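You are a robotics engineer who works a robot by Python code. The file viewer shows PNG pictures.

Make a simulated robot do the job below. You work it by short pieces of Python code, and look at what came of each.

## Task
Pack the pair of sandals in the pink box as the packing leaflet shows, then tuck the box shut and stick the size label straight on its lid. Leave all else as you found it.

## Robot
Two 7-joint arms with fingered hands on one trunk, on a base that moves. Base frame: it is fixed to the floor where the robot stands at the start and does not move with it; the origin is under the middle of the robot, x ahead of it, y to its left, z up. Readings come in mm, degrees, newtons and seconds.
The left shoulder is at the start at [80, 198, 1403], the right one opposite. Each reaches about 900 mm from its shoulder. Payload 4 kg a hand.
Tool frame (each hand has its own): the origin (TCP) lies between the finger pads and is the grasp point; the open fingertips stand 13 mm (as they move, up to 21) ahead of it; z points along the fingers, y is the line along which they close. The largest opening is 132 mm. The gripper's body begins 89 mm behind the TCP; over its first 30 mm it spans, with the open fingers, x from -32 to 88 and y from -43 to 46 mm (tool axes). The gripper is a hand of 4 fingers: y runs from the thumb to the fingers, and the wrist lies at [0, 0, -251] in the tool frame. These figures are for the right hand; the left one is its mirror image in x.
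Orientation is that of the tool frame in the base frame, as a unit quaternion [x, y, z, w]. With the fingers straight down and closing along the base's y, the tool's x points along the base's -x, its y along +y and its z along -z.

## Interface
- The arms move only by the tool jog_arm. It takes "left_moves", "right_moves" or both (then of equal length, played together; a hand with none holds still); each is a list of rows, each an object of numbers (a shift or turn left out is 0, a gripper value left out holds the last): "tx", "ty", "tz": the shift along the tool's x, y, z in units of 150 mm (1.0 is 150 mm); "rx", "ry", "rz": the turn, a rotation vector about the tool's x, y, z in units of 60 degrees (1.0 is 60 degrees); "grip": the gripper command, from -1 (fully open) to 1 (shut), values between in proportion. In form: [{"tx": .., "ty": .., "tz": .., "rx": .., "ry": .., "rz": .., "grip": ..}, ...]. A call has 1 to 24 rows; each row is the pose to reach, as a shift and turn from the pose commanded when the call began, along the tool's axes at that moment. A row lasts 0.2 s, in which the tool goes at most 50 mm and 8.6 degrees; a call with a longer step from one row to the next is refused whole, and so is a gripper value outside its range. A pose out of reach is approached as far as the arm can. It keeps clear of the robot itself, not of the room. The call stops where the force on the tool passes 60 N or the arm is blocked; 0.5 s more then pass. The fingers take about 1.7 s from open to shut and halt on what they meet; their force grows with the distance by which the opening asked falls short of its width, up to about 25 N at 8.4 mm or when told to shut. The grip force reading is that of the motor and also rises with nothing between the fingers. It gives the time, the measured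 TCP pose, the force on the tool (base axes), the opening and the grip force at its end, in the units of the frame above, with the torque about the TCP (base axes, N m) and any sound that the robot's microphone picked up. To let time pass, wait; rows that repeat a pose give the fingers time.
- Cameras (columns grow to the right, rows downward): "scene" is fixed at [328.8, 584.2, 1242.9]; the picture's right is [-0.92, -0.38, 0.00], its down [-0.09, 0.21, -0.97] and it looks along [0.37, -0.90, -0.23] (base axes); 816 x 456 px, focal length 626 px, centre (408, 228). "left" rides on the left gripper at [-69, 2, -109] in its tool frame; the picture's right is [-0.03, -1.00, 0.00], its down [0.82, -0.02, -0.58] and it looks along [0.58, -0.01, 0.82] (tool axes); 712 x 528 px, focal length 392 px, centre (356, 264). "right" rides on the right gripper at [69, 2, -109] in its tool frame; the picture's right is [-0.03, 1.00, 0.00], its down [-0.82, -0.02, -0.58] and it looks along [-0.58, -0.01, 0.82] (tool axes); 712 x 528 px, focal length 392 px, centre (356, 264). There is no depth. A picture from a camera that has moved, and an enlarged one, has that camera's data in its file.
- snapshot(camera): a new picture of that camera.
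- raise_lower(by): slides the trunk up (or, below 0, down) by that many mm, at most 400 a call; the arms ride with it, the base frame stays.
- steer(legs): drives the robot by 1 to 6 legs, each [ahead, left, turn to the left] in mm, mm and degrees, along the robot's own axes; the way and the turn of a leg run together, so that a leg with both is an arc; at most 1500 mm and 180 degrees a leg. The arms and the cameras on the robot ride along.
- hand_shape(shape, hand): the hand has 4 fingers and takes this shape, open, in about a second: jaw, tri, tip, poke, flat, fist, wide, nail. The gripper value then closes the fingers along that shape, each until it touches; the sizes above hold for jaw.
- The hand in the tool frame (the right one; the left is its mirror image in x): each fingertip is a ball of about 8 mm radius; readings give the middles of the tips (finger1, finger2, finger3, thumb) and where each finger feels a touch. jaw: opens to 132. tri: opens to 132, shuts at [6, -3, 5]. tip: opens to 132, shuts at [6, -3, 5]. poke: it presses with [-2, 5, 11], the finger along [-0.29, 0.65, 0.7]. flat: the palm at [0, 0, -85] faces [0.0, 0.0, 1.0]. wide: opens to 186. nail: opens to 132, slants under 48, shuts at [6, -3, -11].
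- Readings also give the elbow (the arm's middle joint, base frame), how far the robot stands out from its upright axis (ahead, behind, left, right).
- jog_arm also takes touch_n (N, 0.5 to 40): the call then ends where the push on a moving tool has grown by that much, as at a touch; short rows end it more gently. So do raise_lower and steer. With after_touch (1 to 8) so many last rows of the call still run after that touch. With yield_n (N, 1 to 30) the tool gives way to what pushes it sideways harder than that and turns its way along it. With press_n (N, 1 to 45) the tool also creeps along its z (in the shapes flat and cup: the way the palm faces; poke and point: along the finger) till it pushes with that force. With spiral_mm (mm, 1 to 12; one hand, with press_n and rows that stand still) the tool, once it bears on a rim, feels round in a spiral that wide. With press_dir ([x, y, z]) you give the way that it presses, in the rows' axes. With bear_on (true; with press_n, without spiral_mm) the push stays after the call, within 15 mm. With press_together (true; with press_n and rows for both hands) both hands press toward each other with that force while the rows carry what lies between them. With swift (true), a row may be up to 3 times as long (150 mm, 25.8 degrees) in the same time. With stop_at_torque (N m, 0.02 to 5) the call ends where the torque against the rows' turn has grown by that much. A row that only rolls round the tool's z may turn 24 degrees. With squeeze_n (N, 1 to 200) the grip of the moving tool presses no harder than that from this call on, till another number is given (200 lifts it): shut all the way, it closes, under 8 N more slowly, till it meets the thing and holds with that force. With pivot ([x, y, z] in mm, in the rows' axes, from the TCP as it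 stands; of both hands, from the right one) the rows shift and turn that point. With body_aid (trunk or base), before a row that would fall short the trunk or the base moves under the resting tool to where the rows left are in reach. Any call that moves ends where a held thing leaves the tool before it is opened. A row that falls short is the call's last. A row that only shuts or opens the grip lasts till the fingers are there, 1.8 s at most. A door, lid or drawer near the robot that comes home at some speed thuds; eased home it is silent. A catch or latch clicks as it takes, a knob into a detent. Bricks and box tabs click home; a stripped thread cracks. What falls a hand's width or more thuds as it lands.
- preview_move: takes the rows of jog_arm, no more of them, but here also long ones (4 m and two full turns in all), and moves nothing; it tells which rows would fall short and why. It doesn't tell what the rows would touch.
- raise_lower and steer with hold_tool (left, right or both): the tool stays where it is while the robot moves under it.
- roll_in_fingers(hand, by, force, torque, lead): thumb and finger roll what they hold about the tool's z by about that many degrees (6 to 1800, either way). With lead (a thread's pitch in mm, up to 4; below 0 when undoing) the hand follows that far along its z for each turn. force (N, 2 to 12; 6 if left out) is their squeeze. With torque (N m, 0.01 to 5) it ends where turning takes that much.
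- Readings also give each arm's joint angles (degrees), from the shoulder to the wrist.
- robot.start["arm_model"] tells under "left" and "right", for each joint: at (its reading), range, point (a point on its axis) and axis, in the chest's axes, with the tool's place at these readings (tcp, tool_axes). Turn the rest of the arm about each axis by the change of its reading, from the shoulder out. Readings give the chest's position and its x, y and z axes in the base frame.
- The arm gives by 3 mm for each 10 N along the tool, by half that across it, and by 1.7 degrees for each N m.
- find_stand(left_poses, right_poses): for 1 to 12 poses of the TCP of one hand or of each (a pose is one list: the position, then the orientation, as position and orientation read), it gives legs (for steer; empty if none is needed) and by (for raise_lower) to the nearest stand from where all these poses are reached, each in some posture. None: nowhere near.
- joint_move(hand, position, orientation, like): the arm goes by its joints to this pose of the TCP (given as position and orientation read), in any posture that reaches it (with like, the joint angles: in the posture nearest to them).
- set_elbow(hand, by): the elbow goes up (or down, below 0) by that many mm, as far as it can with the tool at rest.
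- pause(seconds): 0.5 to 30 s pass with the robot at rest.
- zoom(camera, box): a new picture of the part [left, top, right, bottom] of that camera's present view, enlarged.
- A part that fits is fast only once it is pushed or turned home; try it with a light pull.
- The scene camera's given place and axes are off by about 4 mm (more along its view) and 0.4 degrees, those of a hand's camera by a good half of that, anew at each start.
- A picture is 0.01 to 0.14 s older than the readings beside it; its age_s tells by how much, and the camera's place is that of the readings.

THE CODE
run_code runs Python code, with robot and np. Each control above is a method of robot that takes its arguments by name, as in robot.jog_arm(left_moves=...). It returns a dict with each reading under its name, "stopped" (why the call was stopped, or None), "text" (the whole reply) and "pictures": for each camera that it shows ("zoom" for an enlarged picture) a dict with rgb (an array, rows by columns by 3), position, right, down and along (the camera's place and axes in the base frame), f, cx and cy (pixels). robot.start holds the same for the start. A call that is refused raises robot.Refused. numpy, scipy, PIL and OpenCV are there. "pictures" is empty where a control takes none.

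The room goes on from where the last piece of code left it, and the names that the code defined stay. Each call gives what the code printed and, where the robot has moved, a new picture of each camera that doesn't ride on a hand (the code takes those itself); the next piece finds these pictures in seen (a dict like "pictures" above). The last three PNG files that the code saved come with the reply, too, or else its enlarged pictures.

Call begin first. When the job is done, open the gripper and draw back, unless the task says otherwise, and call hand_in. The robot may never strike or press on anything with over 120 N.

Request:
begin()

```text
The code runs in /workdir/runs/start0.
t: 0.0
left_position: [372.4, 114.1, 1058.5]
left_orientation: [0.0, 1.0, 0.0, 0.0]
left_ft_force: [0.1, 0.4, 0.8]
left_moment: [0.0, -0.03, -0.03]
left_opening: 131.7
left_grip_force: 0.0
left_shape: jaw
left_fingertips: [[-18.6, 74.0, 5.2], [17.4, 73.8, 5.1], [17.7, -73.8, 5.8], [-18.1, -74.8, 5.7]]
left_joint angles: [-16.1, -49.4, 93.9, 73.4, 106.4, 163.3, -147.5]
left_elbow: [94.4, 191.3, 1200.9]
right_position: [339.8, -188.2, 1061.8]
right_orientation: [0.0, 1.0, 0.001, 0.001]
right_ft_force: [-0.1, 0.2, 0.4]
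right_moment: [0.02, 0.02, 0.0]
right_opening: 132.0
right_grip_force: 0.1
right_shape: jaw
right_fingertips: [[18.1, 74.2, 5.0], [-17.8, 74.0, 5.5], [-18.2, -74.6, 5.0], [17.8, -73.8, 5.6]]
right_joint angles: [-1.9, -62.2, 94.8, 85.4, 105.8, 163.9, 17.7]
right_elbow: [52.5, -197.7, 1203.8]
trunk travel left (down, up): [-812.0, 28.0]
robot x, y, heading: [-1.0, -0.5, 0.1]
stands out: [466.0, 275.0, 300.0, 275.0]
chest position: [1.2, 0.7, 1402.5]
chest axes: [[1.0, 0.0, -0.0008], [0.0, 1.0, 0.0001], [0.0008, -0.0001, 1.0]]
at 0 s; pictures: scene
```

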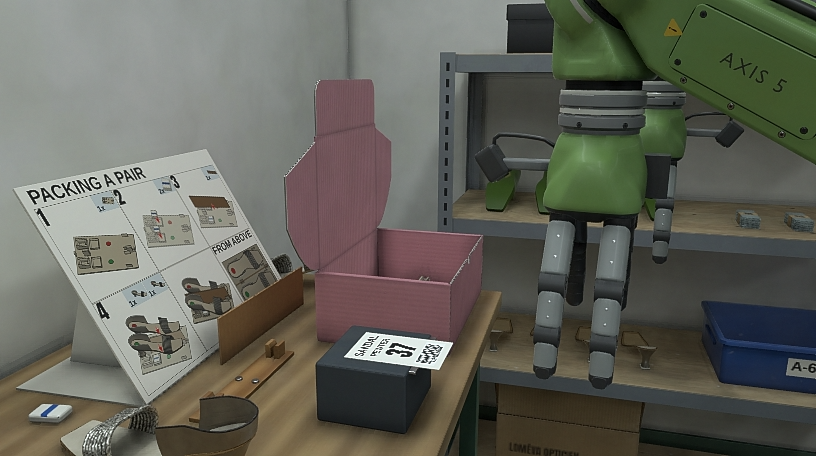

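```python
from PIL import Image
import numpy as np, json
def save(p,name): Image.fromarray(p['rgb'].astype(np.uint8)).save(name)
z=robot.zoom(camera='scene',box=[0,140,300,410]); save(z['pictures']['zoom'],'z.png')
for c in ['left','right']:
    r=robot.snapshot(camera=c); save(r['pictures'][c],c+'.png')
    print({k:v for k,v in r['pictures'][c].items() if k!='rgb'})
print(robot.start.keys())
print(robot.start['arm_model'])
```

```text
{'position': array([ 441.6,  114.6, 1168.2]), 'right': array([ 2.520e-02, -9.997e-01, -2.000e-04]), 'down': array([-0.8157, -0.0207,  0.5781]), 'along': array([-0.5779, -0.0144, -0.816 ]), 'f': 391.9, 'cx': 356.0, 'cy': 264.0, 'age_s': 0.037}
{'position': array([ 269.4, -187.6, 1171.4]), 'right': array([2.680e-02, 9.997e-01, 9.000e-04]), 'down': array([ 0.8162, -0.0224,  0.5774]), 'along': array([ 0.5773, -0.0147, -0.8164]), 'f': 391.9, 'cx': 356.0, 'cy': 264.0, 'age_s': 0.025}
dict_keys(['stopped', 'text', 't', 'left_position', 'left_orientation', 'left_ft_force', 'left_moment', 'left_opening', 'left_grip_force', 'left_shape', 'left_fingertips', 'left_joint angles', 'left_elbow', 'right_position', 'right_orientation', 'right_ft_force', 'right_moment', 'right_opening', 'right_grip_force', 'right_shape', 'right_fingertips', 'right_joint angles', 'right_elbow', 'trunk travel left (down, up)', 'robot x, y, heading', 'stands out', 'chest position', 'chest axes', 'pictures', 'arm_model'])
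{'left': {'at': [-16.09, -49.39, 93.9, 73.4, 106.39, 163.26, -147.52], 'range': [[-107.0, 107.0], [-66.0, 124.0], [-26.0, 95.0], [2.0, 147.0], [-164.0, 164.0], [-164.0, 164.0], [-172.0, 172.0]], 'point': [[78.8, 197.7, 100.2], [78.9, 197.7, 0.2], [-43.5, 233.0, -109.2], [94.3, 193.3, -203.6], [193.4, 164.7, -189.7], [369.5, 113.9, -92.4], [369.6, 113.9, -162.4]], 'axis': [[-0.0008, 0.0001, 1.0], [-0.2772, -0.9608, -0.0001], [-0.2772, -0.9608, -0.0001], [-0.2772, -0.9608, -0.0001], [-0.8487, 0.2449, -0.4688], [-0.731, 0.4651, 0.4993], [-0.001, 0.0002, 1.0]], 'slides': [False, False, False, False, False, False, False], 'tcp': [369.8, 113.8, -343.8], 'tool_axes': [[-1.0, -0.0001, -0.001], [-0.0001, 1.0, -0.0002], [0.001, -0.0002, -1.0]]}, 'right': {'at': [-1.9, -62.16, 94.78, 85.42, 105.82, 163.86, 17.72], 'range': [[-107.0, 107.0], [-66.0, 124.0], [-26.0, 95.0], [2.0, 147.0], [-164.0, 164.0], [-164.0, 164.0], [-172.0, 172.0]], 'point': [[78.8, -197.3, 100.3], [78.9, -197.4, 0.2], [-69.5, -202.3, -78.3], [51.4, -198.3, -200.2], [154.5, -194.9, -186.0], [337.4, -188.8, -88.3], [337.5, -188.8, -158.3]], 'axis': [[0.0008, -0.0001, -1.0], [0.0332, -0.9994, 0.0002], [0.0332, -0.9994, 0.0002], [0.0332, -0.9994, 0.0002], [0.8817, 0.0294, 0.4709], [0.8253, 0.2636, -0.4995], [0.0009, -0.0002, -1.0]], 'slides': [False, False, False, False, False, False, False], 'tcp': [337.6, -188.8, -339.7], 'tool_axes': [[-1.0, -0.0001, -0.0009], [0.0, 1.0, -0.0002], [0.0009, -0.0002, -1.0]]}}
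at 0 s; pictures: z.png, left.png, right.png
```

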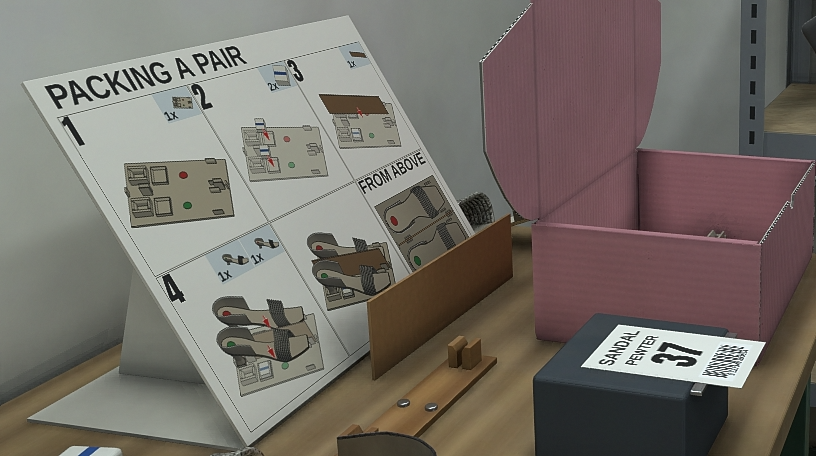

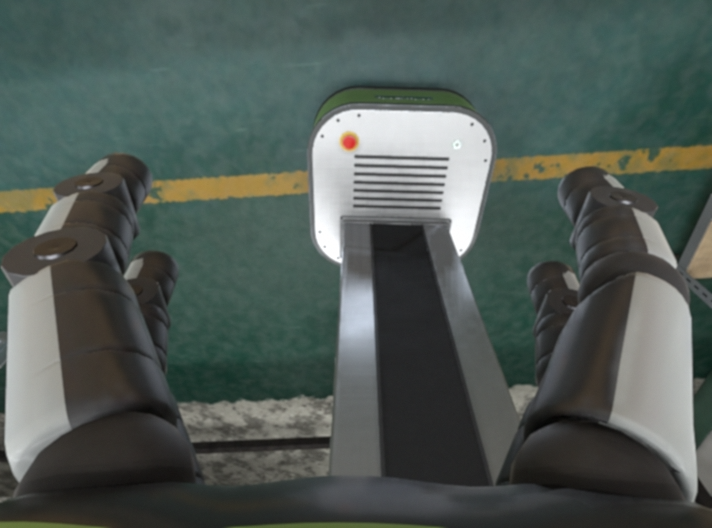

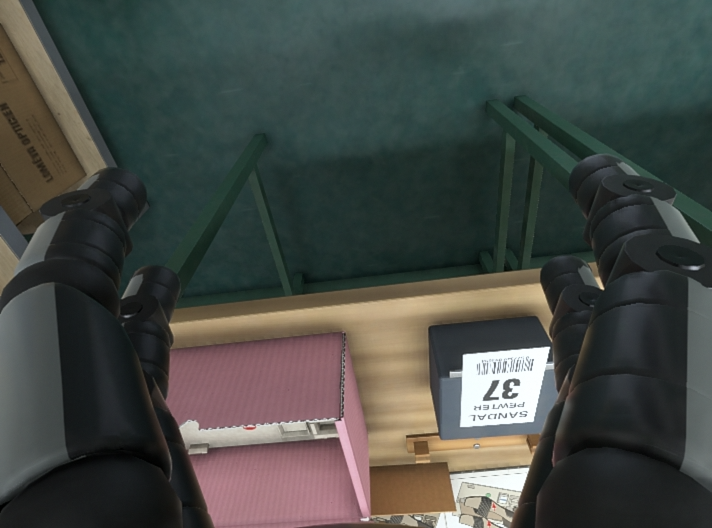

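```python
for i,b in enumerate([[40,190,170,290],[130,165,250,265],[100,270,230,385]]):
    z=robot.zoom(camera='scene',box=b); save(z['pictures']['zoom'],f'z{i}.png')
```

```text
at 0 s; pictures: z0.png, z1.png, z2.png
```

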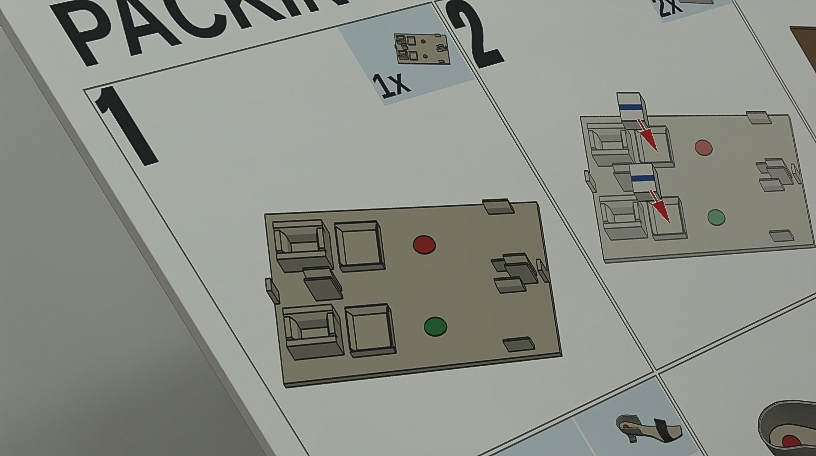

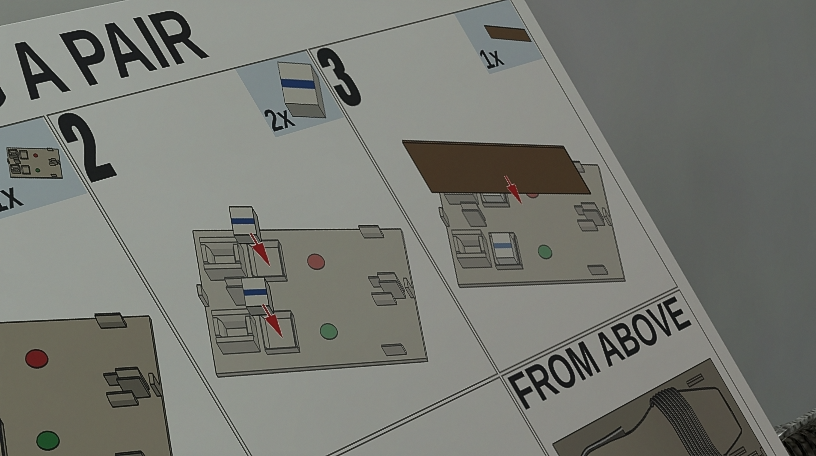

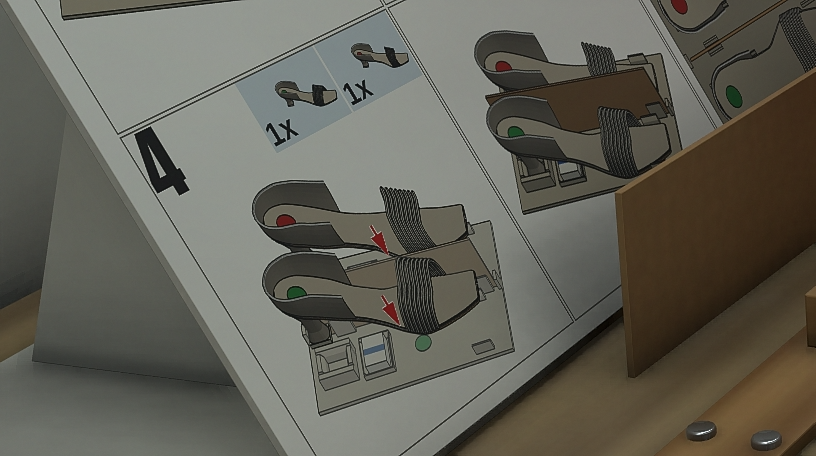

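```python
from scipy.spatial.transform import Rotation as Rot
import cv2
np.set_printoptions(precision=1,suppress=True)
S={}
def upd(r):
    for k,v in r.items():
        if k not in('pictures','text'): S[k]=v
    return r
upd(robot.start)
def ray(p,u,v):
    d=np.array(p['along'])+np.array(p['right'])*(u-p['cx'])/p['f']+np.array(p['down'])*(v-p['cy'])/p['f']
    return np.array(p['position'],float),d/np.linalg.norm(d)
def tri(*obs):
    A=np.zeros((3,3));b=np.zeros(3);R=[]
    for p,u,v in obs:
        o,d=ray(p,u,v);M=np.eye(3)-np.outer(d,d);A+=M;b+=M@o;R.append((o,M))
    x=np.linalg.solve(A,b)
    return x,[round(float(np.linalg.norm(M@(x-o))),1) for o,M in R]
def onz(p,u,v,z):
    o,d=ray(p,u,v);return o+d*(z-o[2])/d[2]
def proj(p,X):
    d=np.array(X,float)-np.array(p['position']);w=d@np.array(p['along'])
    return np.array([p['cx']+p['f']*(d@np.array(p['right']))/w,p['cy']+p['f']*(d@np.array(p['down']))/w])
P={}
def snap(c,name,show=True):
    r=robot.snapshot(camera=c);upd(r);P[name]=r['pictures'][c]
    if show: save(P[name],name+'.png')
    return P[name]
def zoom(c,box,name,show=True):
    r=robot.zoom(camera=c,box=[int(b) for b in box]);upd(r);P[name]=r['pictures']['zoom']
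    if show: save(P[name],name+'.png')
    return P[name]
s0=snap('scene','s0',0);r0=snap('right','r0',0)
print('label corner',tri((s0,453,343),(r0,463,354)))
print('label corner',tri((s0,440,370),(r0,549,348)))
print('box top corner near left',tri((s0,450,284),(r0,343,419)))
print('disp top',tri((s0,349,327),(r0,441,439)))
print('box bottom corner',tri((s0,447,349),(r0,345,333)))
for u,v in [(501,292),(440,455)]:
    print(onz(s0,u,v,880))
```

```text
label corner (array([548. , -97.3, 929. ]), [3.2, 3.2])
label corner (array([539. , -22.1, 930. ]), [1.8, 1.8])
box top corner near left (array([ 590.2, -208.1,  965.4]), [3.2, 3.2])
disp top (array([ 694.1, -102.2,  925. ]), [3.3, 3.3])
box bottom corner (array([ 589.9, -208.8,  864.1]), [7.7, 7.7])
[ 578.3 -454.   880. ]
[511.6  56.7 880. ]
at 0 s; pictures: none, as the robot has not moved
```

```python
def pose(h): return np.array(S[h+'_position'],float),Rot.from_quat(S[h+'_orientation'])
DOWN=Rot.from_quat([0,1,0,0])
def Rz(a): return Rot.from_euler('z',a,degrees=True)
def Ry(a): return Rot.from_euler('y',a,degrees=True)
def Rx(a): return Rot.from_euler('x',a,degrees=True)
def gv(o): return float(np.clip(1-2*o/132.,-1,1))
def mkrow(p0,R0,p,R,g=None):
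    t=R0.inv().apply(np.array(p,float)-p0)/150; rv=np.degrees((R0.inv()*R).as_rotvec())/60
    d=dict(tx=t[0],ty=t[1],tz=t[2],rx=rv[0],ry=rv[1],rz=rv[2])
    d={k:float(v) for k,v in d.items()}
    if g is not None:d['grip']=g
    return d
def interp(p0,R0,p1,R1,step=40,ang=7.5):
    rv=(R0.inv()*R1).as_rotvec();n=int(max(1,np.ceil(np.linalg.norm(p1-p0)/step),np.ceil(np.degrees(np.linalg.norm(rv))/ang)))
    return [(p0+(p1-p0)*k/n,R0*Rot.from_rotvec(rv*k/n)) for k in range(1,n+1)]
def rep(h,r=None):
    p,R=pose(h)
    print(h,'pos',p,'z',np.round(R.apply([0,0,1]),3).tolist(),'y',np.round(R.apply([0,1,0]),3).tolist(),'F',S[h+'_ft_force'],'M',S[h+'_moment'],'open',S[h+'_opening'],'gf',S[h+'_grip_force'],'stop',S.get('stopped'))
def extra(r):
    for l in r['text'].split('\n'):
        k=l.split(':')[0]
        if k in robot.start or l.startswith('at '): continue
        print('   >',l)
def go(h,p=None,R=None,g=None,step=40,ang=7.5,quiet=False,**kw):
    p0,R0=pose(h)
    p1=p0 if p is None else np.array(p,float);R1=R0 if R is None else R
    pts=interp(p0,R0,p1,R1,step,ang)
    while pts:
        ch,pts=pts[:22],pts[22:]
        p0,R0=pose(h)
        r=upd(robot.jog_arm(**{h+'_moves':[mkrow(p0,R0,a,b,g) for a,b in ch]},**kw))
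        if not quiet or r['stopped']: extra(r)
        if r['stopped']:break
    if not quiet or r['stopped']: rep(h)
    return r
def prev(h,p,R):
    p0,R0=pose(h)
    r=robot.preview_move(**{h+'_moves':[mkrow(p0,R0,p,R)]});print(r['text'])
def grip(h,o=None,g=None,**kw):
    r=upd(robot.jog_arm(**{h+'_moves':[{'grip':gv(o) if g is None else g}]},**kw));extra(r);rep(h);return r
prev('right',[480,-250,1200],DOWN)
prev('left',[480,150,1200],DOWN)
r=go('right',[450,-250,1200],DOWN)
print(r['text'])
snap('right','r1')
```

```text
right hand would fall short: row 1 (row 1: joint 3, 6 at its end (1 is at the shoulder); short by 204.0 mm and 0.0 degrees; no clear posture reaches the last pose from here; it does with the base -71.0 mm ahead and 71.0 to the left; it does with the tool turned by [0.0, -30.0, 0.0] degrees about the base axes; with body_aid the robot looks for a place from which the rows are in reach)
right fingertips at the last pose, as now bent (base frame): [[461.0, -176.0, 1195.0], [497.0, -176.0, 1195.0], [497.0, -324.0, 1196.0], [461.0, -324.0, 1196.0]]
left hand would fall short: row 1 (row 1: joint 3, 6 at its end (1 is at the shoulder); short by 174.0 mm and 0.0 degrees; no clear posture reaches the last pose from here; it does with the base -71.0 mm ahead and 71.0 to the left; it does with the tool turned by [0.0, -30.0, 0.0] degrees about the base axes; with body_aid the robot looks for a place from which the rows are in reach)
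left fingertips at the last pose, as now bent (base frame): [[496.0, 224.0, 1195.0], [460.0, 224.0, 1195.0], [460.0, 76.0, 1195.0], [496.0, 76.0, 1195.0]]
   > right hand out of reach, approached as far as the arm can: row 1 (row 1: joint 3, 6 at its end (1 is at the shoulder); short by 36.0 mm and 0.0 degrees)
   > right joints allow a turn about the tool's z of: [150.0, -190.0]
right pos [ 340.8 -190.2 1064.5] z [0.0, 0.002, -1.0] y [0.0, 1.0, 0.002] F [0.7, 0.1, -0.4] M [0.0, -0.02, -0.02] open 132.0 gf 0.1 stop None
t: 1.1
left_position: [371.9, 114.0, 1058.6]
left_orientation: [0.0, 1.0, 0.0, -0.001]
left_ft_force: [0.6, -0.4, 0.9]
left_moment: [0.01, -0.01, 0.01]
left_opening: 131.7
left_grip_force: 0.0
left_shape: jaw
left_fingertips: [[-18.6, 74.0, 5.2], [17.4, 73.8, 5.1], [17.7, -73.8, 5.8], [-18.1, -74.8, 5.7]]
left_joint angles: [-16.1, -49.5, 94.0, 73.4, 106.3, 163.3, -147.5]
left_elbow: [94.4, 191.3, 1200.9]
right_position: [340.8, -190.2, 1064.5]
right_orientation: [0.0, 1.0, 0.001, 0.0]
right_ft_force: [0.7, 0.1, -0.4]
right_moment: [0.0, -0.02, -0.02]
right_opening: 132.0
right_grip_force: 0.1
right_shape: jaw
right_fingertips: [[18.1, 74.2, 5.0], [-17.8, 74.0, 5.5], [-18.2, -74.6, 5.0], [17.8, -73.8, 5.6]]
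right_joint angles: [-1.7, -62.4, 95.6, 84.9, 105.7, 164.1, 17.3]
right_elbow: [51.2, -201.3, 1203.0]
right hand out of reach, approached as far as the arm can: row 1 (row 1: joint 3, 6 at its end (1 is at the shoulder); short by 36.0 mm and 0.0 degrees)
right joints allow a turn about the tool's z of: [150.0, -190.0]
trunk travel left (down, up): [-812.0, 28.0]
robot x, y, heading: [-1.0, -0.5, 0.1]
stands out: [466.0, 275.0, 301.0, 275.0]
chest position: [1.2, 0.7, 1402.5]
chest axes: [[1.0, 0.0, -0.0008], [0.0, 1.0, 0.0001], [0.0008, -0.0001, 1.0]]
at 1 s; pictures: scene, r1.png
```

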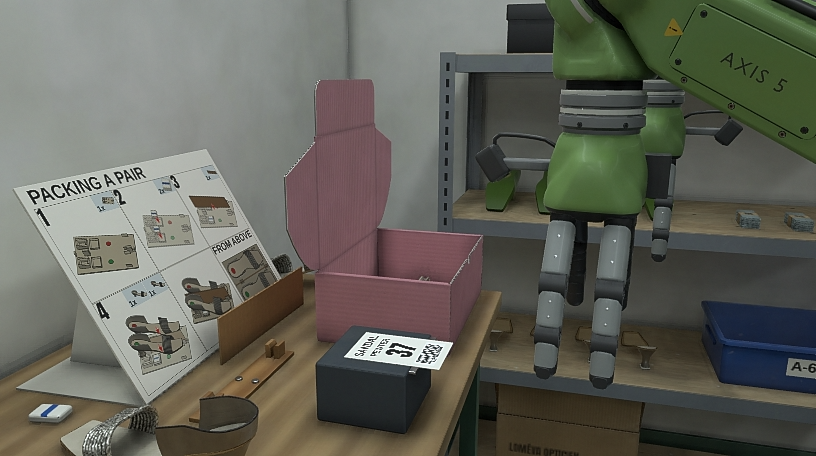

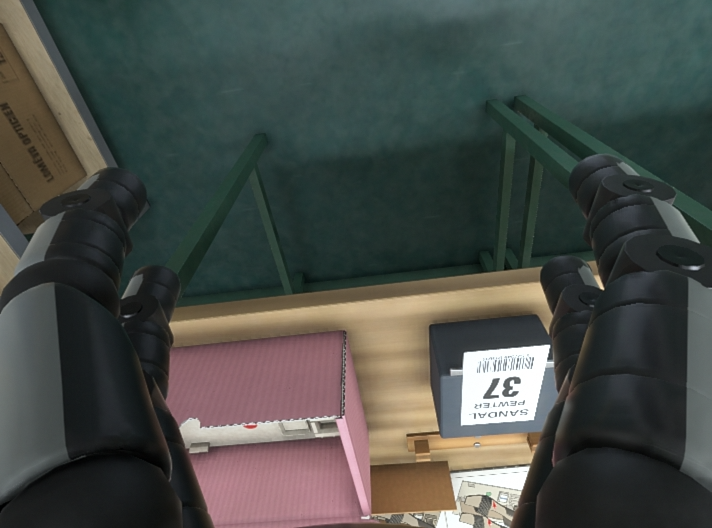

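```python
from scipy.optimize import least_squares
AM=robot.start['arm_model']
def fk_chest(h,q,allp=False):
    m=AM[h];Rm=np.eye(3);t=np.zeros(3);pts=[]
    for i in range(7):
        a=np.array(m['axis'][i]);a=a/np.linalg.norm(a);pt=np.array(m['point'][i])
        pts.append(Rm@pt+t)
        Ri=Rot.from_rotvec(a*np.radians(q[i]-m['at'][i])).as_matrix()
        t=Rm@(pt-Ri@pt)+t;Rm=Rm@Ri
    p=Rm@np.array(m['tcp'])+t;R=Rm@np.array(m['tool_axes']).T
    return (p,R,np.array(pts)) if allp else (p,R)
def chest(): return np.array(S['chest position'],float),np.array(S['chest axes']).T
def ik(h,p,R,ch=None,q0=None,tries=4,margin=2):
    c,C=ch if ch is not None else chest()
    pc=C.T@(np.array(p,float)-c);Rc=C.T@R.as_matrix()
    rg=np.array(AM[h]['range']);lo=rg[:,0]+margin;hi=rg[:,1]-margin
    q0=np.clip(S[h+'_joint angles'] if q0 is None else q0,lo+.1,hi-.1);best=None
    for k in range(tries):
        qs=q0 if k==0 else np.clip(q0+np.random.randn(7)*35,lo+.1,hi-.1)
        def f(q):
            a,B=fk_chest(h,q);return np.r_[a-pc,200*Rot.from_matrix(B@Rc.T).as_rotvec(),0.003*(q-q0)]
        s=least_squares(f,qs,bounds=(lo,hi),max_nfev=60);e=np.linalg.norm(s.fun[:6])
        if best is None or e<best[0]:best=(e,s.x)
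        if e<1.5:break
    return best
c,C=chest();print(C@fk_chest('right',S['right_joint angles'])[0]+c)
import time;t0=time.time()
for z in [860,950,1000,1050,1100]:
    print(z,[ (x,int(ik('right',[x,-200,z],DOWN,tries=1)[0])) for x in [250,350,450,550,600,650,700]])
print(time.time()-t0)
```

```text
[ 339.3 -188.5 1064.7]
860 [(250, 0), (350, 0), (450, 0), (550, 0), (600, 0), (650, 0), (700, 25)]
950 [(250, 0), (350, 0), (450, 0), (550, 0), (600, 0), (650, 0), (700, 3)]
1000 [(250, 0), (350, 0), (450, 0), (550, 0), (600, 0), (650, 0), (700, 0)]
1050 [(250, 18), (350, 0), (450, 0), (550, 0), (600, 0), (650, 0), (700, 0)]
1100 [(250, 46), (350, 24), (450, 17), (550, 0), (600, 0), (650, 0), (700, 0)]
5.7429139614105225
at 1 s; pictures: none, as the robot has not moved
```

```python
go('right',[450,-250,1060],DOWN,quiet=True)
go('right',[570,-320,1100],DOWN)
r=upd(robot.hand_shape(shape='wide',hand='right'))
snap('right','r2')
go('left',[420,150,1050],DOWN*Rz(90),quiet=True)
go('left',[570,150,1100],DOWN*Rz(179))
r=upd(robot.hand_shape(shape='wide',hand='left'))
snap('left','l2')
print(S['left_joint angles'],S['right_joint angles'])
```

```text
> right joints allow a turn about the tool's z of: [170.0, -200.0]
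right pos [ 572.5 -320.7 1100.1] z [0.0, 0.002, -1.0] y [0.0, 1.0, 0.002] F [0.8, 0.1, -0.3] M [-0.02, -0.04, -0.02] open 132.0 gf 0.1 stop None
   > left hand out of reach, approached as far as the arm can: row 1 (row 1: joint 3, 7 at its end (1 is at the shoulder); short by 8.0 mm and 7.0 degrees)
   > left joints allow a turn about the tool's z of: [0.0, -350.0]
left pos [ 387.2  126.1 1054.2] z [0.004, 0.001, -1.0] y [0.524, 0.852, 0.003] F [-0.6, 0.6, 0.6] M [0.0, -0.03, -0.03] open 131.7 gf 0.1 stop None
[-13.4, -48.8, 95.8, 67.8, 116.0, 152.2, -172.2] [14.0, 13.5, 70.7, 29.2, 118.9, 149.1, 14.9]
at 8 s; pictures: scene, r2.png, l2.png
```

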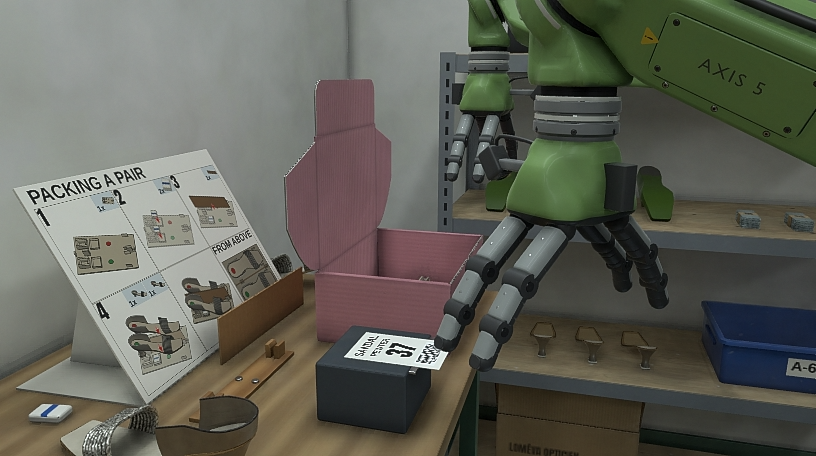

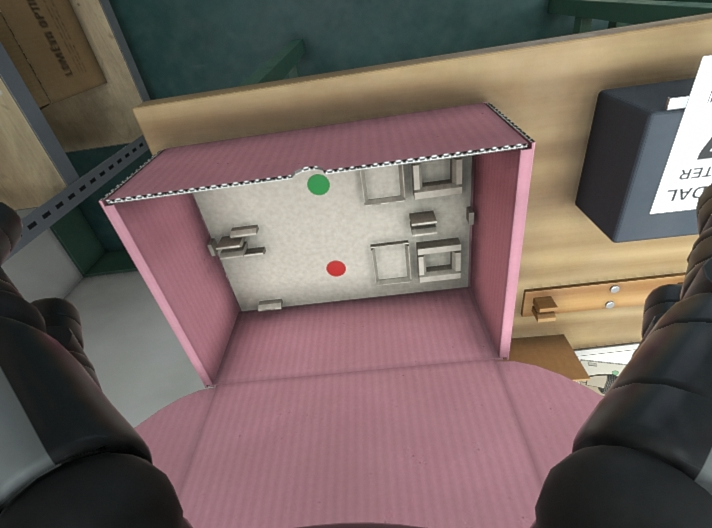

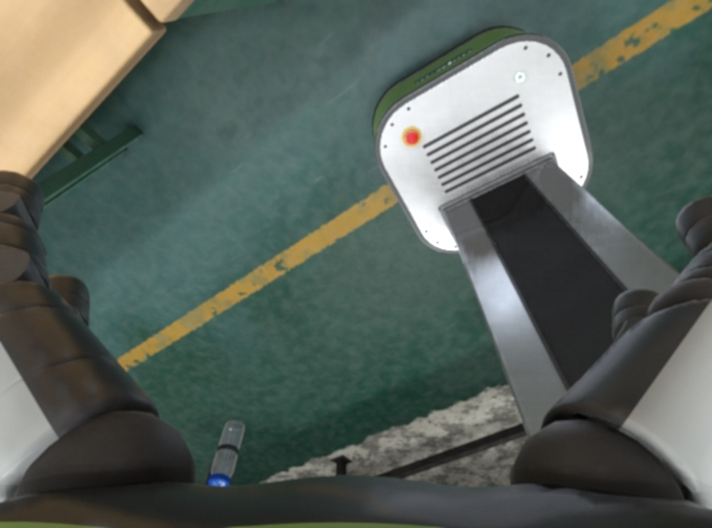

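```python
go('left',[420,150,1030],DOWN*Rz(-70),quiet=True)
go('left',[570,150,1090],DOWN*Rz(-180))
snap('left','l2')
print(S['left_joint angles'],S['right_joint angles'])
zoom('right',[190,130,500,330],'rz2')
```

```text
> left joints allow a turn about the tool's z of: [220.0, -150.0]
left pos [ 572.1  151.  1092.3] z [0.004, -0.004, -1.0] y [0.004, -1.0, 0.004] F [0.2, -0.4, -0.6] M [0.01, 0.0, 0.04] open 185.4 gf 0.2 stop None
[-5.2, 12.0, 55.0, 51.7, 104.7, 165.3, 20.0] [14.1, 12.3, 68.4, 31.8, 120.7, 146.9, 16.6]
at 15 s; pictures: scene, l2.png, rz2.png
```

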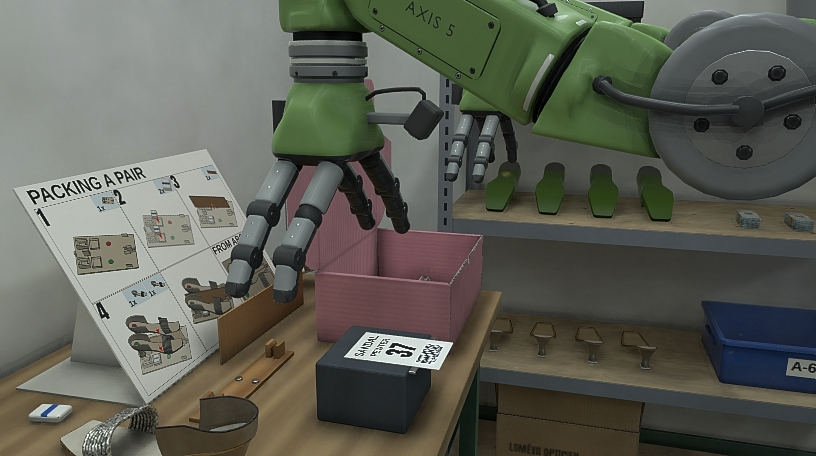

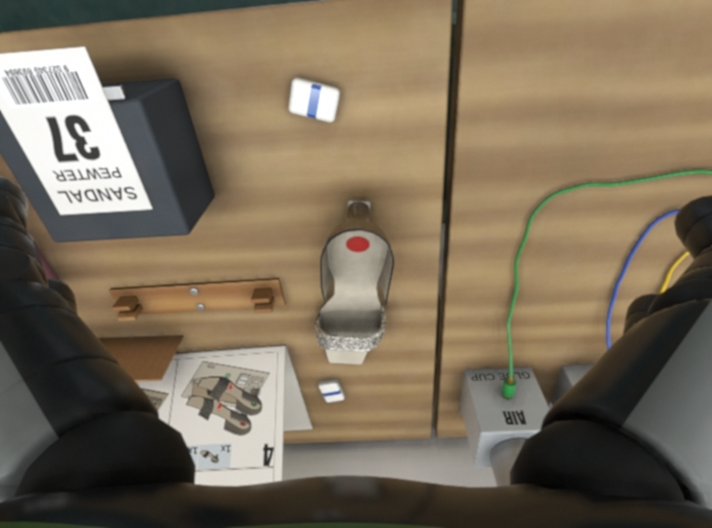

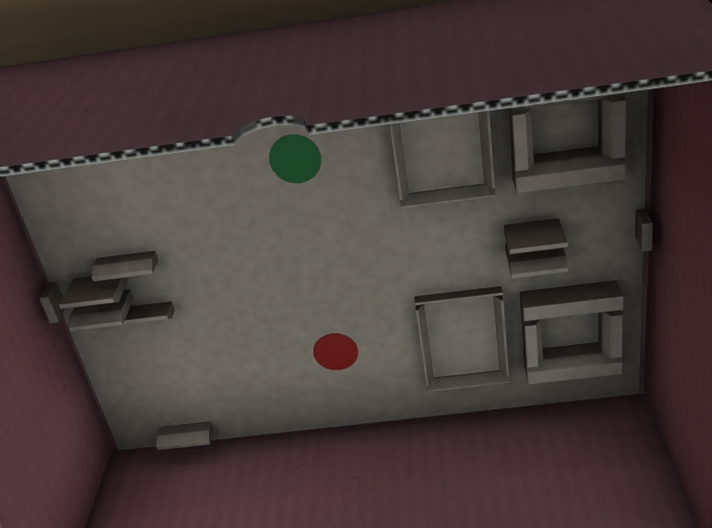

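```python
go('left',[620,230,1100],quiet=True)
snap('left','l3')
go('right',[640,-130,1130],DOWN)
snap('right','r3')
zoom('scene',[170,240,330,430],'sz3')
```

```text
> right joints allow a turn about the tool's z of: [150.0, -220.0]
right pos [ 639.5 -130.6 1128.4] z [-0.002, -0.004, -1.0] y [-0.0, 1.0, -0.004] F [-0.2, 0.6, -0.6] M [-0.01, -0.03, -0.02] open 185.1 gf 0.0 stop None
at 18 s; pictures: scene, l3.png, r3.png, sz3.png
```

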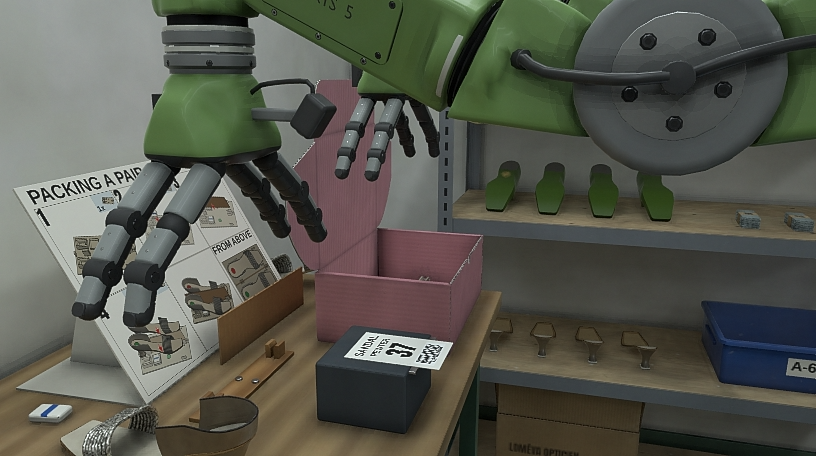

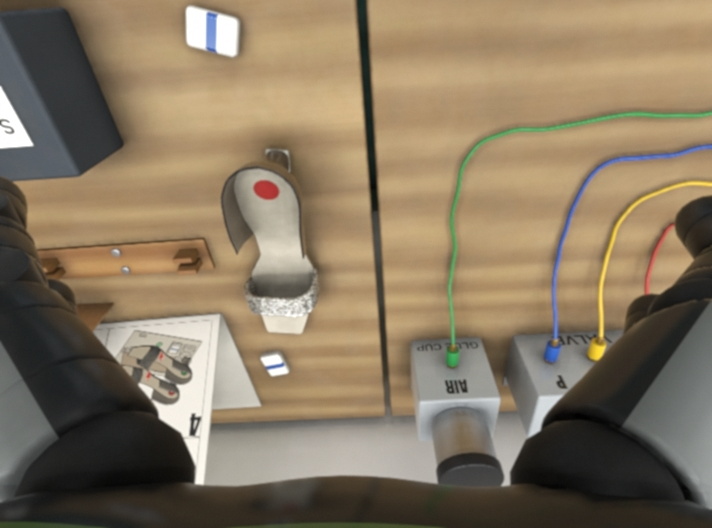

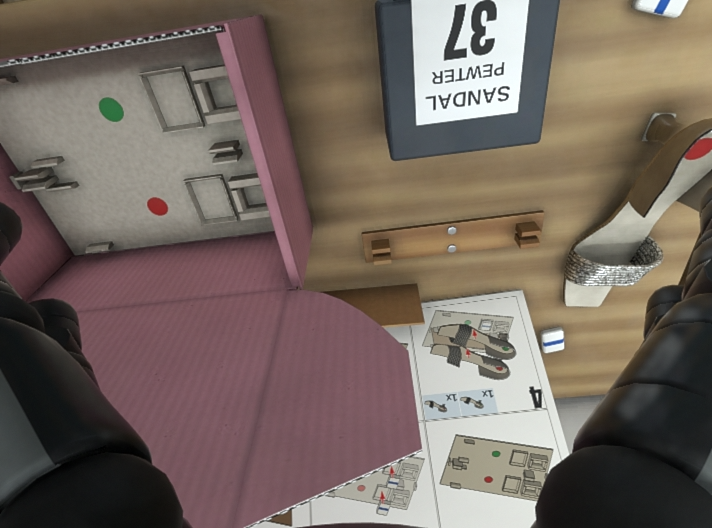

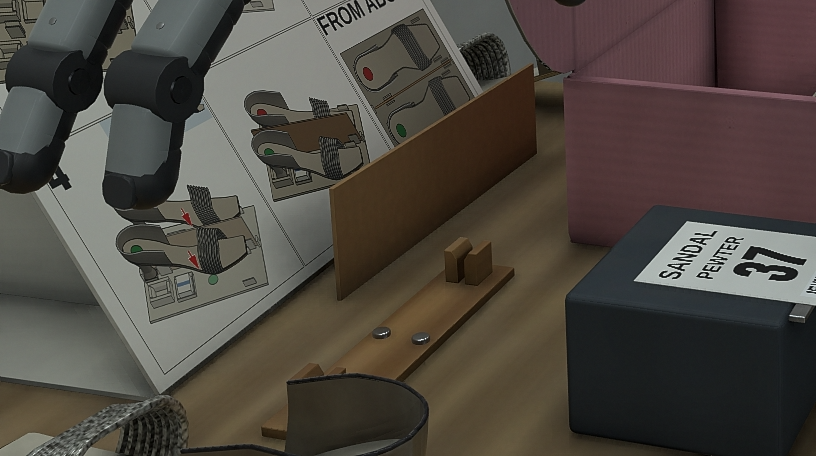

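```python
r2,r3,l2,l3,sz3=[P[k] for k in ['r2','r3','l2','l3','sz3']]
print('screw1',tri((r3,452,231),(l2,194,291),(l3,116,253),(sz3,421,338)))
print('screw2',tri((r3,452,248),(l2,200,307),(l3,125,269),(sz3,381,332)))
print('red',tri((r2,336,268),(r3,157,206)))
print('green',tri((r2,318,184),(r3,111,109)))
print('div top',tri((sz3,334,186),(r3,423,323),(l2,163,379)))
print('div bot',tri((sz3,340,298),(r3,417,284),(l2,183,336)))
print('sandal red',tri((l2,357,244),(l3,266,190),(r3,700,149)))
print('sachet near',tri((l2,314,100),(l3,212,31)))
print('sachet far',tri((l2,331,391),(l3,275,364),(r3,553,340),(s0,51,410)))
print('box FL top',tri((r2,533,144),(r3,222,23),(s0,450,284)))
print('box BL top',tri((r2,508,359),(r3,298,289),(s0,315,272)))
print('box BR top',tri((r2,210,386),(s0,378,229)))
print('box FR top',tri((r2,101,203),(s0,483,236)))
print('box FL bot',tri((r2,488,103),(s0,447,349)))
print('box BL bot',tri((r3,313,226),(s0,317,339)))
```

```text
screw1 (array([792. , -28.4, 861.2]), [2.1, 3.4, 3.7, 5.5])
screw2 (array([814.8, -25.8, 861.3]), [1.9, 2.6, 4.7, 6.3])
red (array([ 755.6, -347.3,  859.6]), [0.8, 0.8])
green (array([ 656.8, -359.6,  857.6]), [0.7, 0.7])
div top (array([872.4, -62.5, 923.2]), [6.1, 2.0, 6.5])
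div bot (array([871.5, -61.7, 856.4]), [5.3, 1.4, 4.7])
sandal red (array([688.3, 154.5, 910.7]), [1.7, 1.3, 0.9])
sachet near (array([581.9, 114. , 853.9]), [0.9, 0.9])
sachet far (array([966.2, 126.2, 862. ]), [3.8, 3.7, 0.7, 7.0])
box FL top (array([ 587.7, -209.2,  966.6]), [3.3, 1.4, 4.6])
box BL top (array([ 790. , -185. ,  965.6]), [3.6, 2.5, 5.2])
box BR top (array([ 822.5, -470. ,  966.5]), [3.6, 3.6])
box FR top (array([ 622.2, -496. ,  967.2]), [3.4, 3.4])
box FL bot (array([ 589.3, -210.3,  867.9]), [6.3, 6.3])
box BL bot (array([ 788.3, -181.8,  862.2]), [4.8, 4.8])
at 18 s; pictures: none, as the robot has not moved
```

```python
def toolR(z,x):
    z=np.array(z,float);z/=np.linalg.norm(z);x=np.array(x,float);x-=z*(x@z);x/=np.linalg.norm(x)
    return Rot.from_matrix(np.c_[x,np.cross(z,x),z])
def chk(h,p,R,**k):
    e,q=ik(h,p,R,**k);print(h,np.array(p),'err',round(e,1),q);return e,q
for pit in [30,50,70]:
    R=Ry(-pit)*DOWN
    chk('right',[520,-330,1200],R)
R=toolR([1,0,-0.3],[0,0,1])
for p in ([520,-330,1250],[650,-330,1350],[750,-330,1400]): chk('right',p,R)
R=toolR([1,0,-0.3],[0,0,-1])
for p in ([520,-330,1250],[650,-330,1350],[750,-330,1400]): chk('right',p,R)
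```

```text
right [ 520 -330 1200] err 0.0 [ 23.3 -13.2  69.8  85.4 130.9 149.8  13. ]
right [ 520 -330 1200] err 0.0 [ 28.7 -15.7  45.5 114.2 161.1 119.8  32.7]
right [ 520 -330 1200] err 38.2 [ 22.5  -1.3   1.8 145.  162.   99.6  48.1]
right [ 520 -330 1250] err 0.0 [ 34.3 -64.   87.7  93.9  58.7 -64.8  70.2]
right [ 650 -330 1350] err 11.2 [  20.1   38.1  -12.1  133.9  162.   108.2 -131.3]
right [ 750 -330 1400] err 11.5 [  15.6   53.7  -12.1  111.9  162.    98.7 -126.8]
right [ 520 -330 1250] err 34.6 [ 24.4   1.    8.  145.  162.  106.4  46.4]
right [ 650 -330 1350] err 11.2 [ 20.1  38.1 -12.1 133.9 162.  108.2  48.7]
right [ 750 -330 1400] err 11.5 [ 15.6  53.7 -12.1 111.9 162.   98.7  53.2]
at 18 s; pictures: none, as the robot has not moved
```

```python
go('right',[560,-200,1170],Ry(-25)*DOWN,quiet=True)
go('right',[500,-380,1190],Ry(-45)*DOWN)
snap('right','r4')
go('right',[520,-560,1190],Rz(20)*Ry(-40)*DOWN)
snap('right','r5')
print(S['right_joint angles'],S['right_elbow'])
```

```text
> right joints allow a turn about the tool's z of: [150.0, -190.0]
right pos [ 498.2 -382.1 1191. ] z [0.711, 0.0, -0.704] y [0.0, 1.0, 0.0] F [0.0, -0.5, -0.4] M [0.03, -0.01, 0.01] open 185.1 gf 0.2 stop None
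   > right joints allow a turn about the tool's z of: [190.0, -150.0]
right pos [ 520.9 -558.9 1190.3] z [0.6, 0.223, -0.768] y [-0.346, 0.938, 0.002] F [0.5, -0.7, 0.2] M [0.0, -0.01, -0.04] open 185.1 gf 0.0 stop None
[55.5, 27.0, 40.9, 61.6, 164.2, 145.2, -21.4] [216.3, -400.7, 1223.2]
at 23 s; pictures: scene, r4.png, r5.png
```

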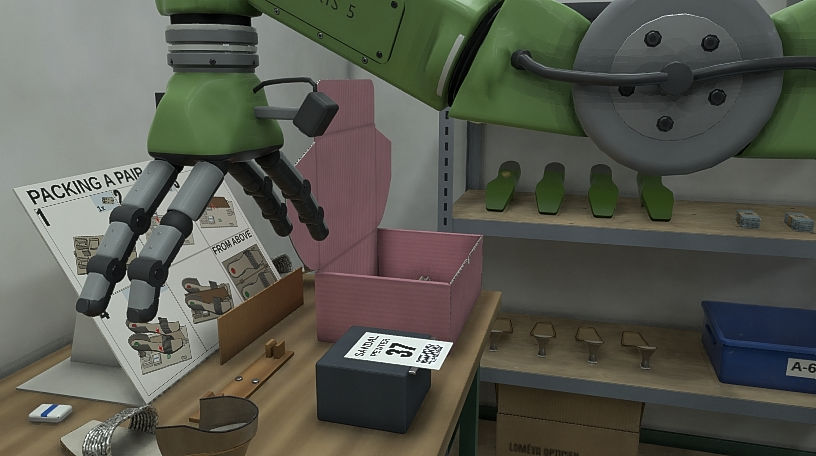

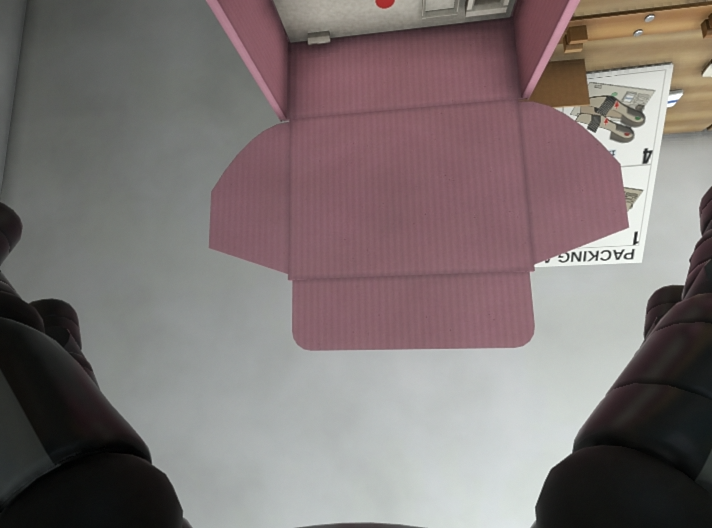

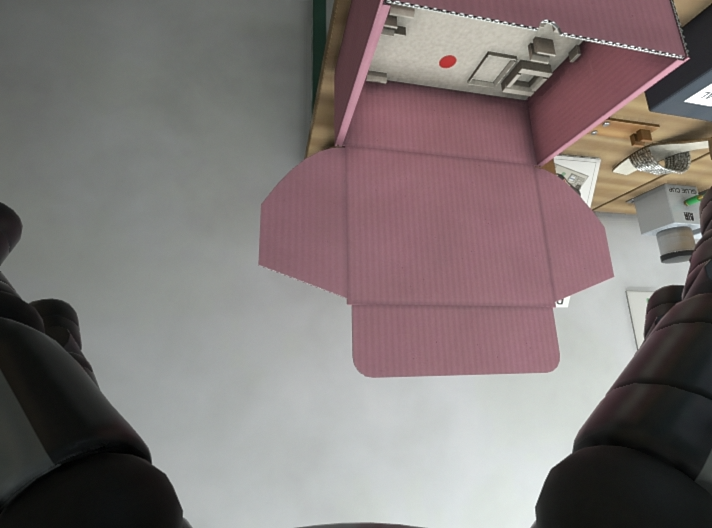

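```python
r4,r5=P['r4'],P['r5']
pts={'Rwing tip top':[(r4,209,247),(r5,259,264),(s0,392,143)],
'Rwing tip low':[(r4,211,190),(r5,261,204)],
'Lwing tip top':[(r4,629,227),(r5,614,277),(s0,284,177),(r3,421,452)],
'Lwing tip low':[(r4,621,164),(r5,605,225),(r3,406,349)],
'lid R top':[(r4,289,279),(r5,348,304)],
'lid L top':[(r4,534,271),(r5,557,306)],
'flap top R':[(r4,312,350),(r5,372,377)],
'flap top L':[(r4,517,348),(r5,545,372)],
'hinge R':[(r4,289,120),(r5,345,147),(r2,215,386)],
'hinge L':[(r4,524,99),(r5,538,165),(r2,503,359),(r3,293,289)],
'red':[(r5,448,61),(r2,336,268),(r3,157,206)],
'div far top':[(sz3,533,65),(sz3,533,65.01)]}
for k,v in pts.items():
    try:print(k,tri(*v))
    except Exception as e: print(k,e)
print(onz(sz3,533,65,925),onz(sz3,536,152,852),onz(sz3,334,186,925),onz(sz3,340,298,852))
print(onz(sz3,485,40,900))
```

```text
Rwing tip top (array([ 834.5, -563.5, 1119.3]), [3.0, 2.0, 4.7])
Rwing tip low (array([ 831.5, -564. , 1046.3]), [1.0, 1.0])
Lwing tip top (array([ 780.7,  -97.3, 1119.2]), [2.9, 1.8, 4.2, 1.5])
Lwing tip low (array([ 777.1,  -99.2, 1046.1]), [1.4, 2.1, 1.4])
lid R top (array([ 821.3, -464.4, 1159.9]), [0.7, 0.7])
lid L top (array([ 786.1, -197.9, 1160.1]), [0.4, 0.4])
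flap top R (array([ 821.7, -437.8, 1240.3]), [0.2, 0.2])
flap top L (array([ 801.3, -216.7, 1240.3]), [0.4, 0.4])
hinge R (array([ 820.8, -465.9,  962.2]), [1.4, 0.5, 0.9])
hinge L (array([ 789.2, -190.2,  961.2]), [0.7, 1.8, 2.2, 2.5])
red (array([ 756.4, -347.9,  857.4]), [0.9, 0.8, 1.3])
div far top (array([ 328.8,  584.2, 1242.9]), [0.0, 0.0])
[ 904.3 -323.3  925. ] [ 912.9 -336.3  852. ] [881.3 -70.9 925. ] [887.  -75.7 852. ]
[1025.5 -442.   900. ]
at 23 s; pictures: none, as the robot has not moved
```

```python
go('right',[480,-620,1150],Rz(-25)*Ry(-20)*DOWN)
snap('right','r6')
go('right',[330,-620,1120],Rz(-70)*Ry(-15)*DOWN)
snap('right','r7')
print(S['right_joint angles'],S['right_elbow'])
```

```text
> right joints allow a turn about the tool's z of: [170.0, -200.0]
right pos [ 481.7 -618.9 1150.7] z [0.305, -0.152, -0.94] y [0.431, 0.903, -0.006] F [0.0, 0.4, 0.3] M [-0.01, 0.0, -0.04] open 185.1 gf 0.0 stop None
   > right joints allow a turn about the tool's z of: [140.0, -220.0]
right pos [ 328.6 -622.9 1119. ] z [0.096, -0.243, -0.965] y [0.938, 0.346, 0.006] F [0.1, -0.1, -0.6] M [0.01, 0.0, 0.01] open 185.1 gf 0.1 stop None
[58.6, 0.6, 60.3, 68.6, 113.5, 152.3, 35.9] [166.1, -337.4, 1194.5]
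at 27 s; pictures: scene, r6.png, r7.png
```

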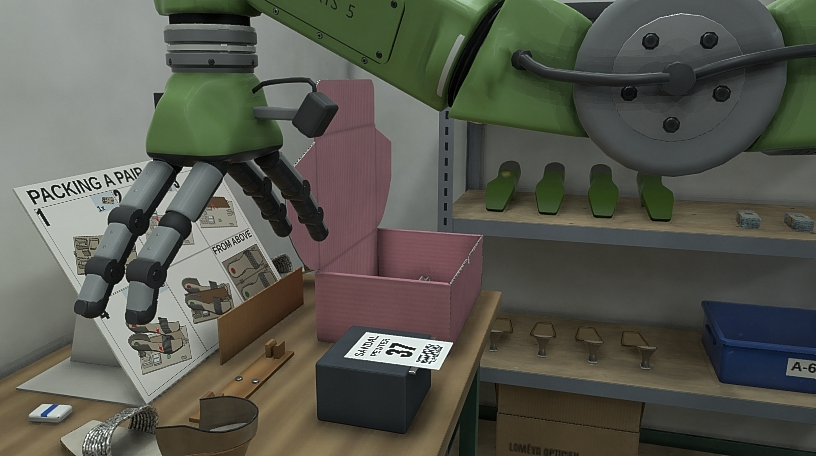

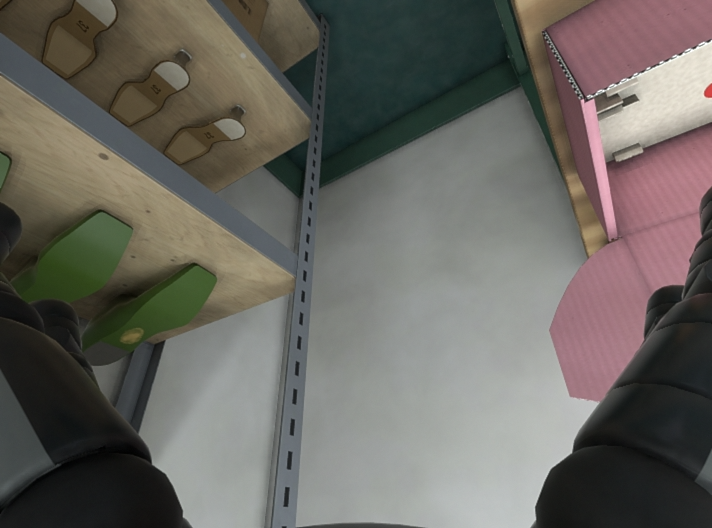

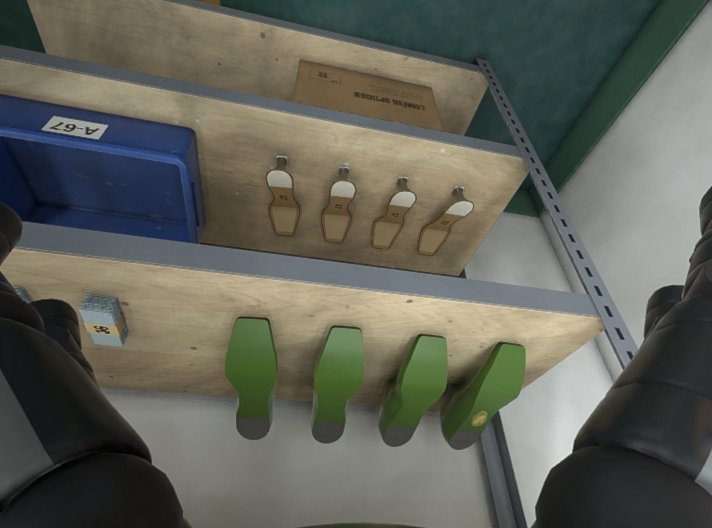

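```python
r6,r7=P['r6'],P['r7']
print('shelf corner',tri((r6,294,289),(r7,603,329),(s0,453,221)))
print('post foot',tri((r6,325,18),(r7,483,60)))
print('shelf edge', onz(r7,20,248,890),onz(r7,603,329,890))
print('wall foot',onz(r6,320,168,0),onz(r6,510,62,0),onz(r7,545,165,0))
print('table corner',tri((r2,135,104),(s0,501,292)))
print('table front edge',onz(r2,712,14,852),onz(l2,0,33,852),onz(l2,300,3,852))
print('table right edge',onz(r6,513,0,852),onz(r6,587,255,852))
print('table back edge',onz(l2,290,443,852),onz(l2,436,437,852),onz(l2,452,20,852))
print('leaflet',tri((r3,523,291),(l2,285,346),(l3,219,314),(s0,146,405)))
print('leaflet top L',tri((r4,642,263),(s0,13,187)))
print('leaflet top R',[onz(s0,206,149,z) for z in (1060,1070,1080)])
print(onz(r0,490,101,0),onz(r0,262,134,0),onz(r0,518,97,0))
```

```text
shelf corner (array([ 821. , -902.7,  902.7]), [4.0, 3.3, 7.2])
post foot (array([ 784.5, -859.3,  103.4]), [2.8, 2.8])
shelf edge [  35.6 -986.   890. ] [ 850.1 -921.7  890. ]
wall foot [ 1295.5 -1192.3     0. ] [1194.5 -432.1    0. ] [ 1261.8 -1138.2     0. ]
table corner (array([ 584.8, -506.9,  861.2]), [6.0, 6.0])
table front edge [525.3 -46.2 852. ] [ 541.2 -127.1  852. ] [515.4 105.3 852. ]
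table right edge [ 582.  -519.9  852. ] [1024.2 -470.   852. ]
table back edge [1110.8   56.5  852. ] [1085.2  290.1  852. ] [522.9 219.5 852. ]
leaflet (array([880.2,  67.7, 859.1]), [1.6, 3.1, 3.3, 4.8])
leaflet top L (array([1031.2,   90.5, 1119.9]), [3.1, 3.1])
leaflet top R [array([1516.8, -820.6, 1060. ]), array([1451.9, -743.8, 1070. ]), array([1386.9, -667. , 1080. ])]
[543.3 185.5   0. ] [ 618.1 -474.7    0. ] [534.7 262.5   0. ]
at 27 s; pictures: none, as the robot has not moved
```

```python
go('right',[380,-450,1060],DOWN,quiet=True)
go('right',[380,-250,1050],DOWN)
go('left',[400,230,1050])
# work frame W: base frame turned by 6.7 deg
YAW=6.7;WB=Rz(YAW);WM=WB.as_matrix()
def toW(p): return WM.T@np.array(p,float)
def picW(p):
    if p.get('W'):return p
    q=dict(p)
    for k in('position','right','down','along'):q[k]=toW(p[k])
    q['W']=1;return q
for k in P:P[k]=picW(P[k])
def pose(h): return toW(S[h+'_position']),WB.inv()*Rot.from_quat(S[h+'_orientation'])
def chest(): return toW(S['chest position']),WM.T@np.array(S['chest axes']).T
def force(h): return toW(S[h+'_ft_force'])
def rep(h,r=None):
    p,R=pose(h)
    print(h,'pos',p,'z',np.round(R.apply([0,0,1]),3).tolist(),'y',np.round(R.apply([0,1,0]),3).tolist(),'F',force(h),'M',np.round(toW(S[h+'_moment']),2).tolist(),'open',S[h+'_opening'],'gf',S[h+'_grip_force'],'stop',S.get('stopped'))
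def snap(c,name,show=True):
    r=robot.snapshot(camera=c);upd(r);P[name]=picW(r['pictures'][c]);P[name]['cam']=c
    if c!='scene':P[name]['pose']=pose(c)
    if show: save(P[name],name+'.png')
    return P[name]
def zoom(c,box,name,show=True):
    r=robot.zoom(camera=c,box=[int(b) for b in box]);upd(r);P[name]=picW(r['pictures']['zoom']);P[name]['cam']=c
    if c!='scene':P[name]['pose']=pose(c)
    if show: save(P[name],name+'.png')
    return P[name]
def base():
    x,y,a=S['robot x, y, heading'];p=toW([x,y,0]);return np.array([p[0],p[1],a-YAW])
def drive(u,v,a=0,**kw):
    b=base();d=Rz(-b[2]).apply([u-b[0],v-b[1],0]);da=a-b[2];legs=[]
    if abs(da)>0.7:
        r=upd(robot.steer(legs=[[0,0,float(da)]],**kw));extra(r);b=base();d=Rz(-b[2]).apply([u-b[0],v-b[1],0])
    r=upd(robot.steer(legs=[[float(d[0]),float(d[1]),0]],**kw));extra(r);print('base',base(),r['stopped']);return r
drive(235,-150,0)
rep('left');rep('right')
snap('right','r8');snap('left','l8')
```

```text
> right hand out of reach, approached as far as the arm can: row 4 (row 4: the arm would meet the robot's body; short by 9.0 mm and 0.0 degrees)
   > right joints allow a turn about the tool's z of: [170.0, 0.0]
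right pos [ 378.5 -297.1 1053.8] z [0.002, -0.006, -1.0] y [-0.004, 1.0, -0.006] F [0.3, -0.2, 1.3] M [0.01, 0.03, 0.0] open 185.1 gf 0.1 stop None
   > left joints allow a turn about the tool's z of: [200.0, -160.0]
left pos [ 403.3  228.2 1051.2] z [0.004, -0.006, -1.0] y [-0.0, -1.0, 0.006] F [-0.1, 0.7, -1.0] M [0.0, -0.01, 0.0] open 185.4 gf 0.0 stop None
base [ 236.6 -149.8   -0.3] None
left pos [ 640.5   79.4 1051.3] z [0.004, -0.002, -1.0] y [-0.001, -1.0, 0.002] F [-0.2 -0.1  0.5] M [0.03, -0.03, 0.04] open 185.4 gf 0.1 stop None
right pos [ 614.9 -447.8 1052.4] z [0.004, -0.0, -1.0] y [-0.003, 1.0, -0.0] F [-0.2  0.6 -0.2] M [0.0, -0.05, 0.01] open 185.1 gf 0.1 stop None
at 37 s; pictures: scene, r8.png, l8.png
```

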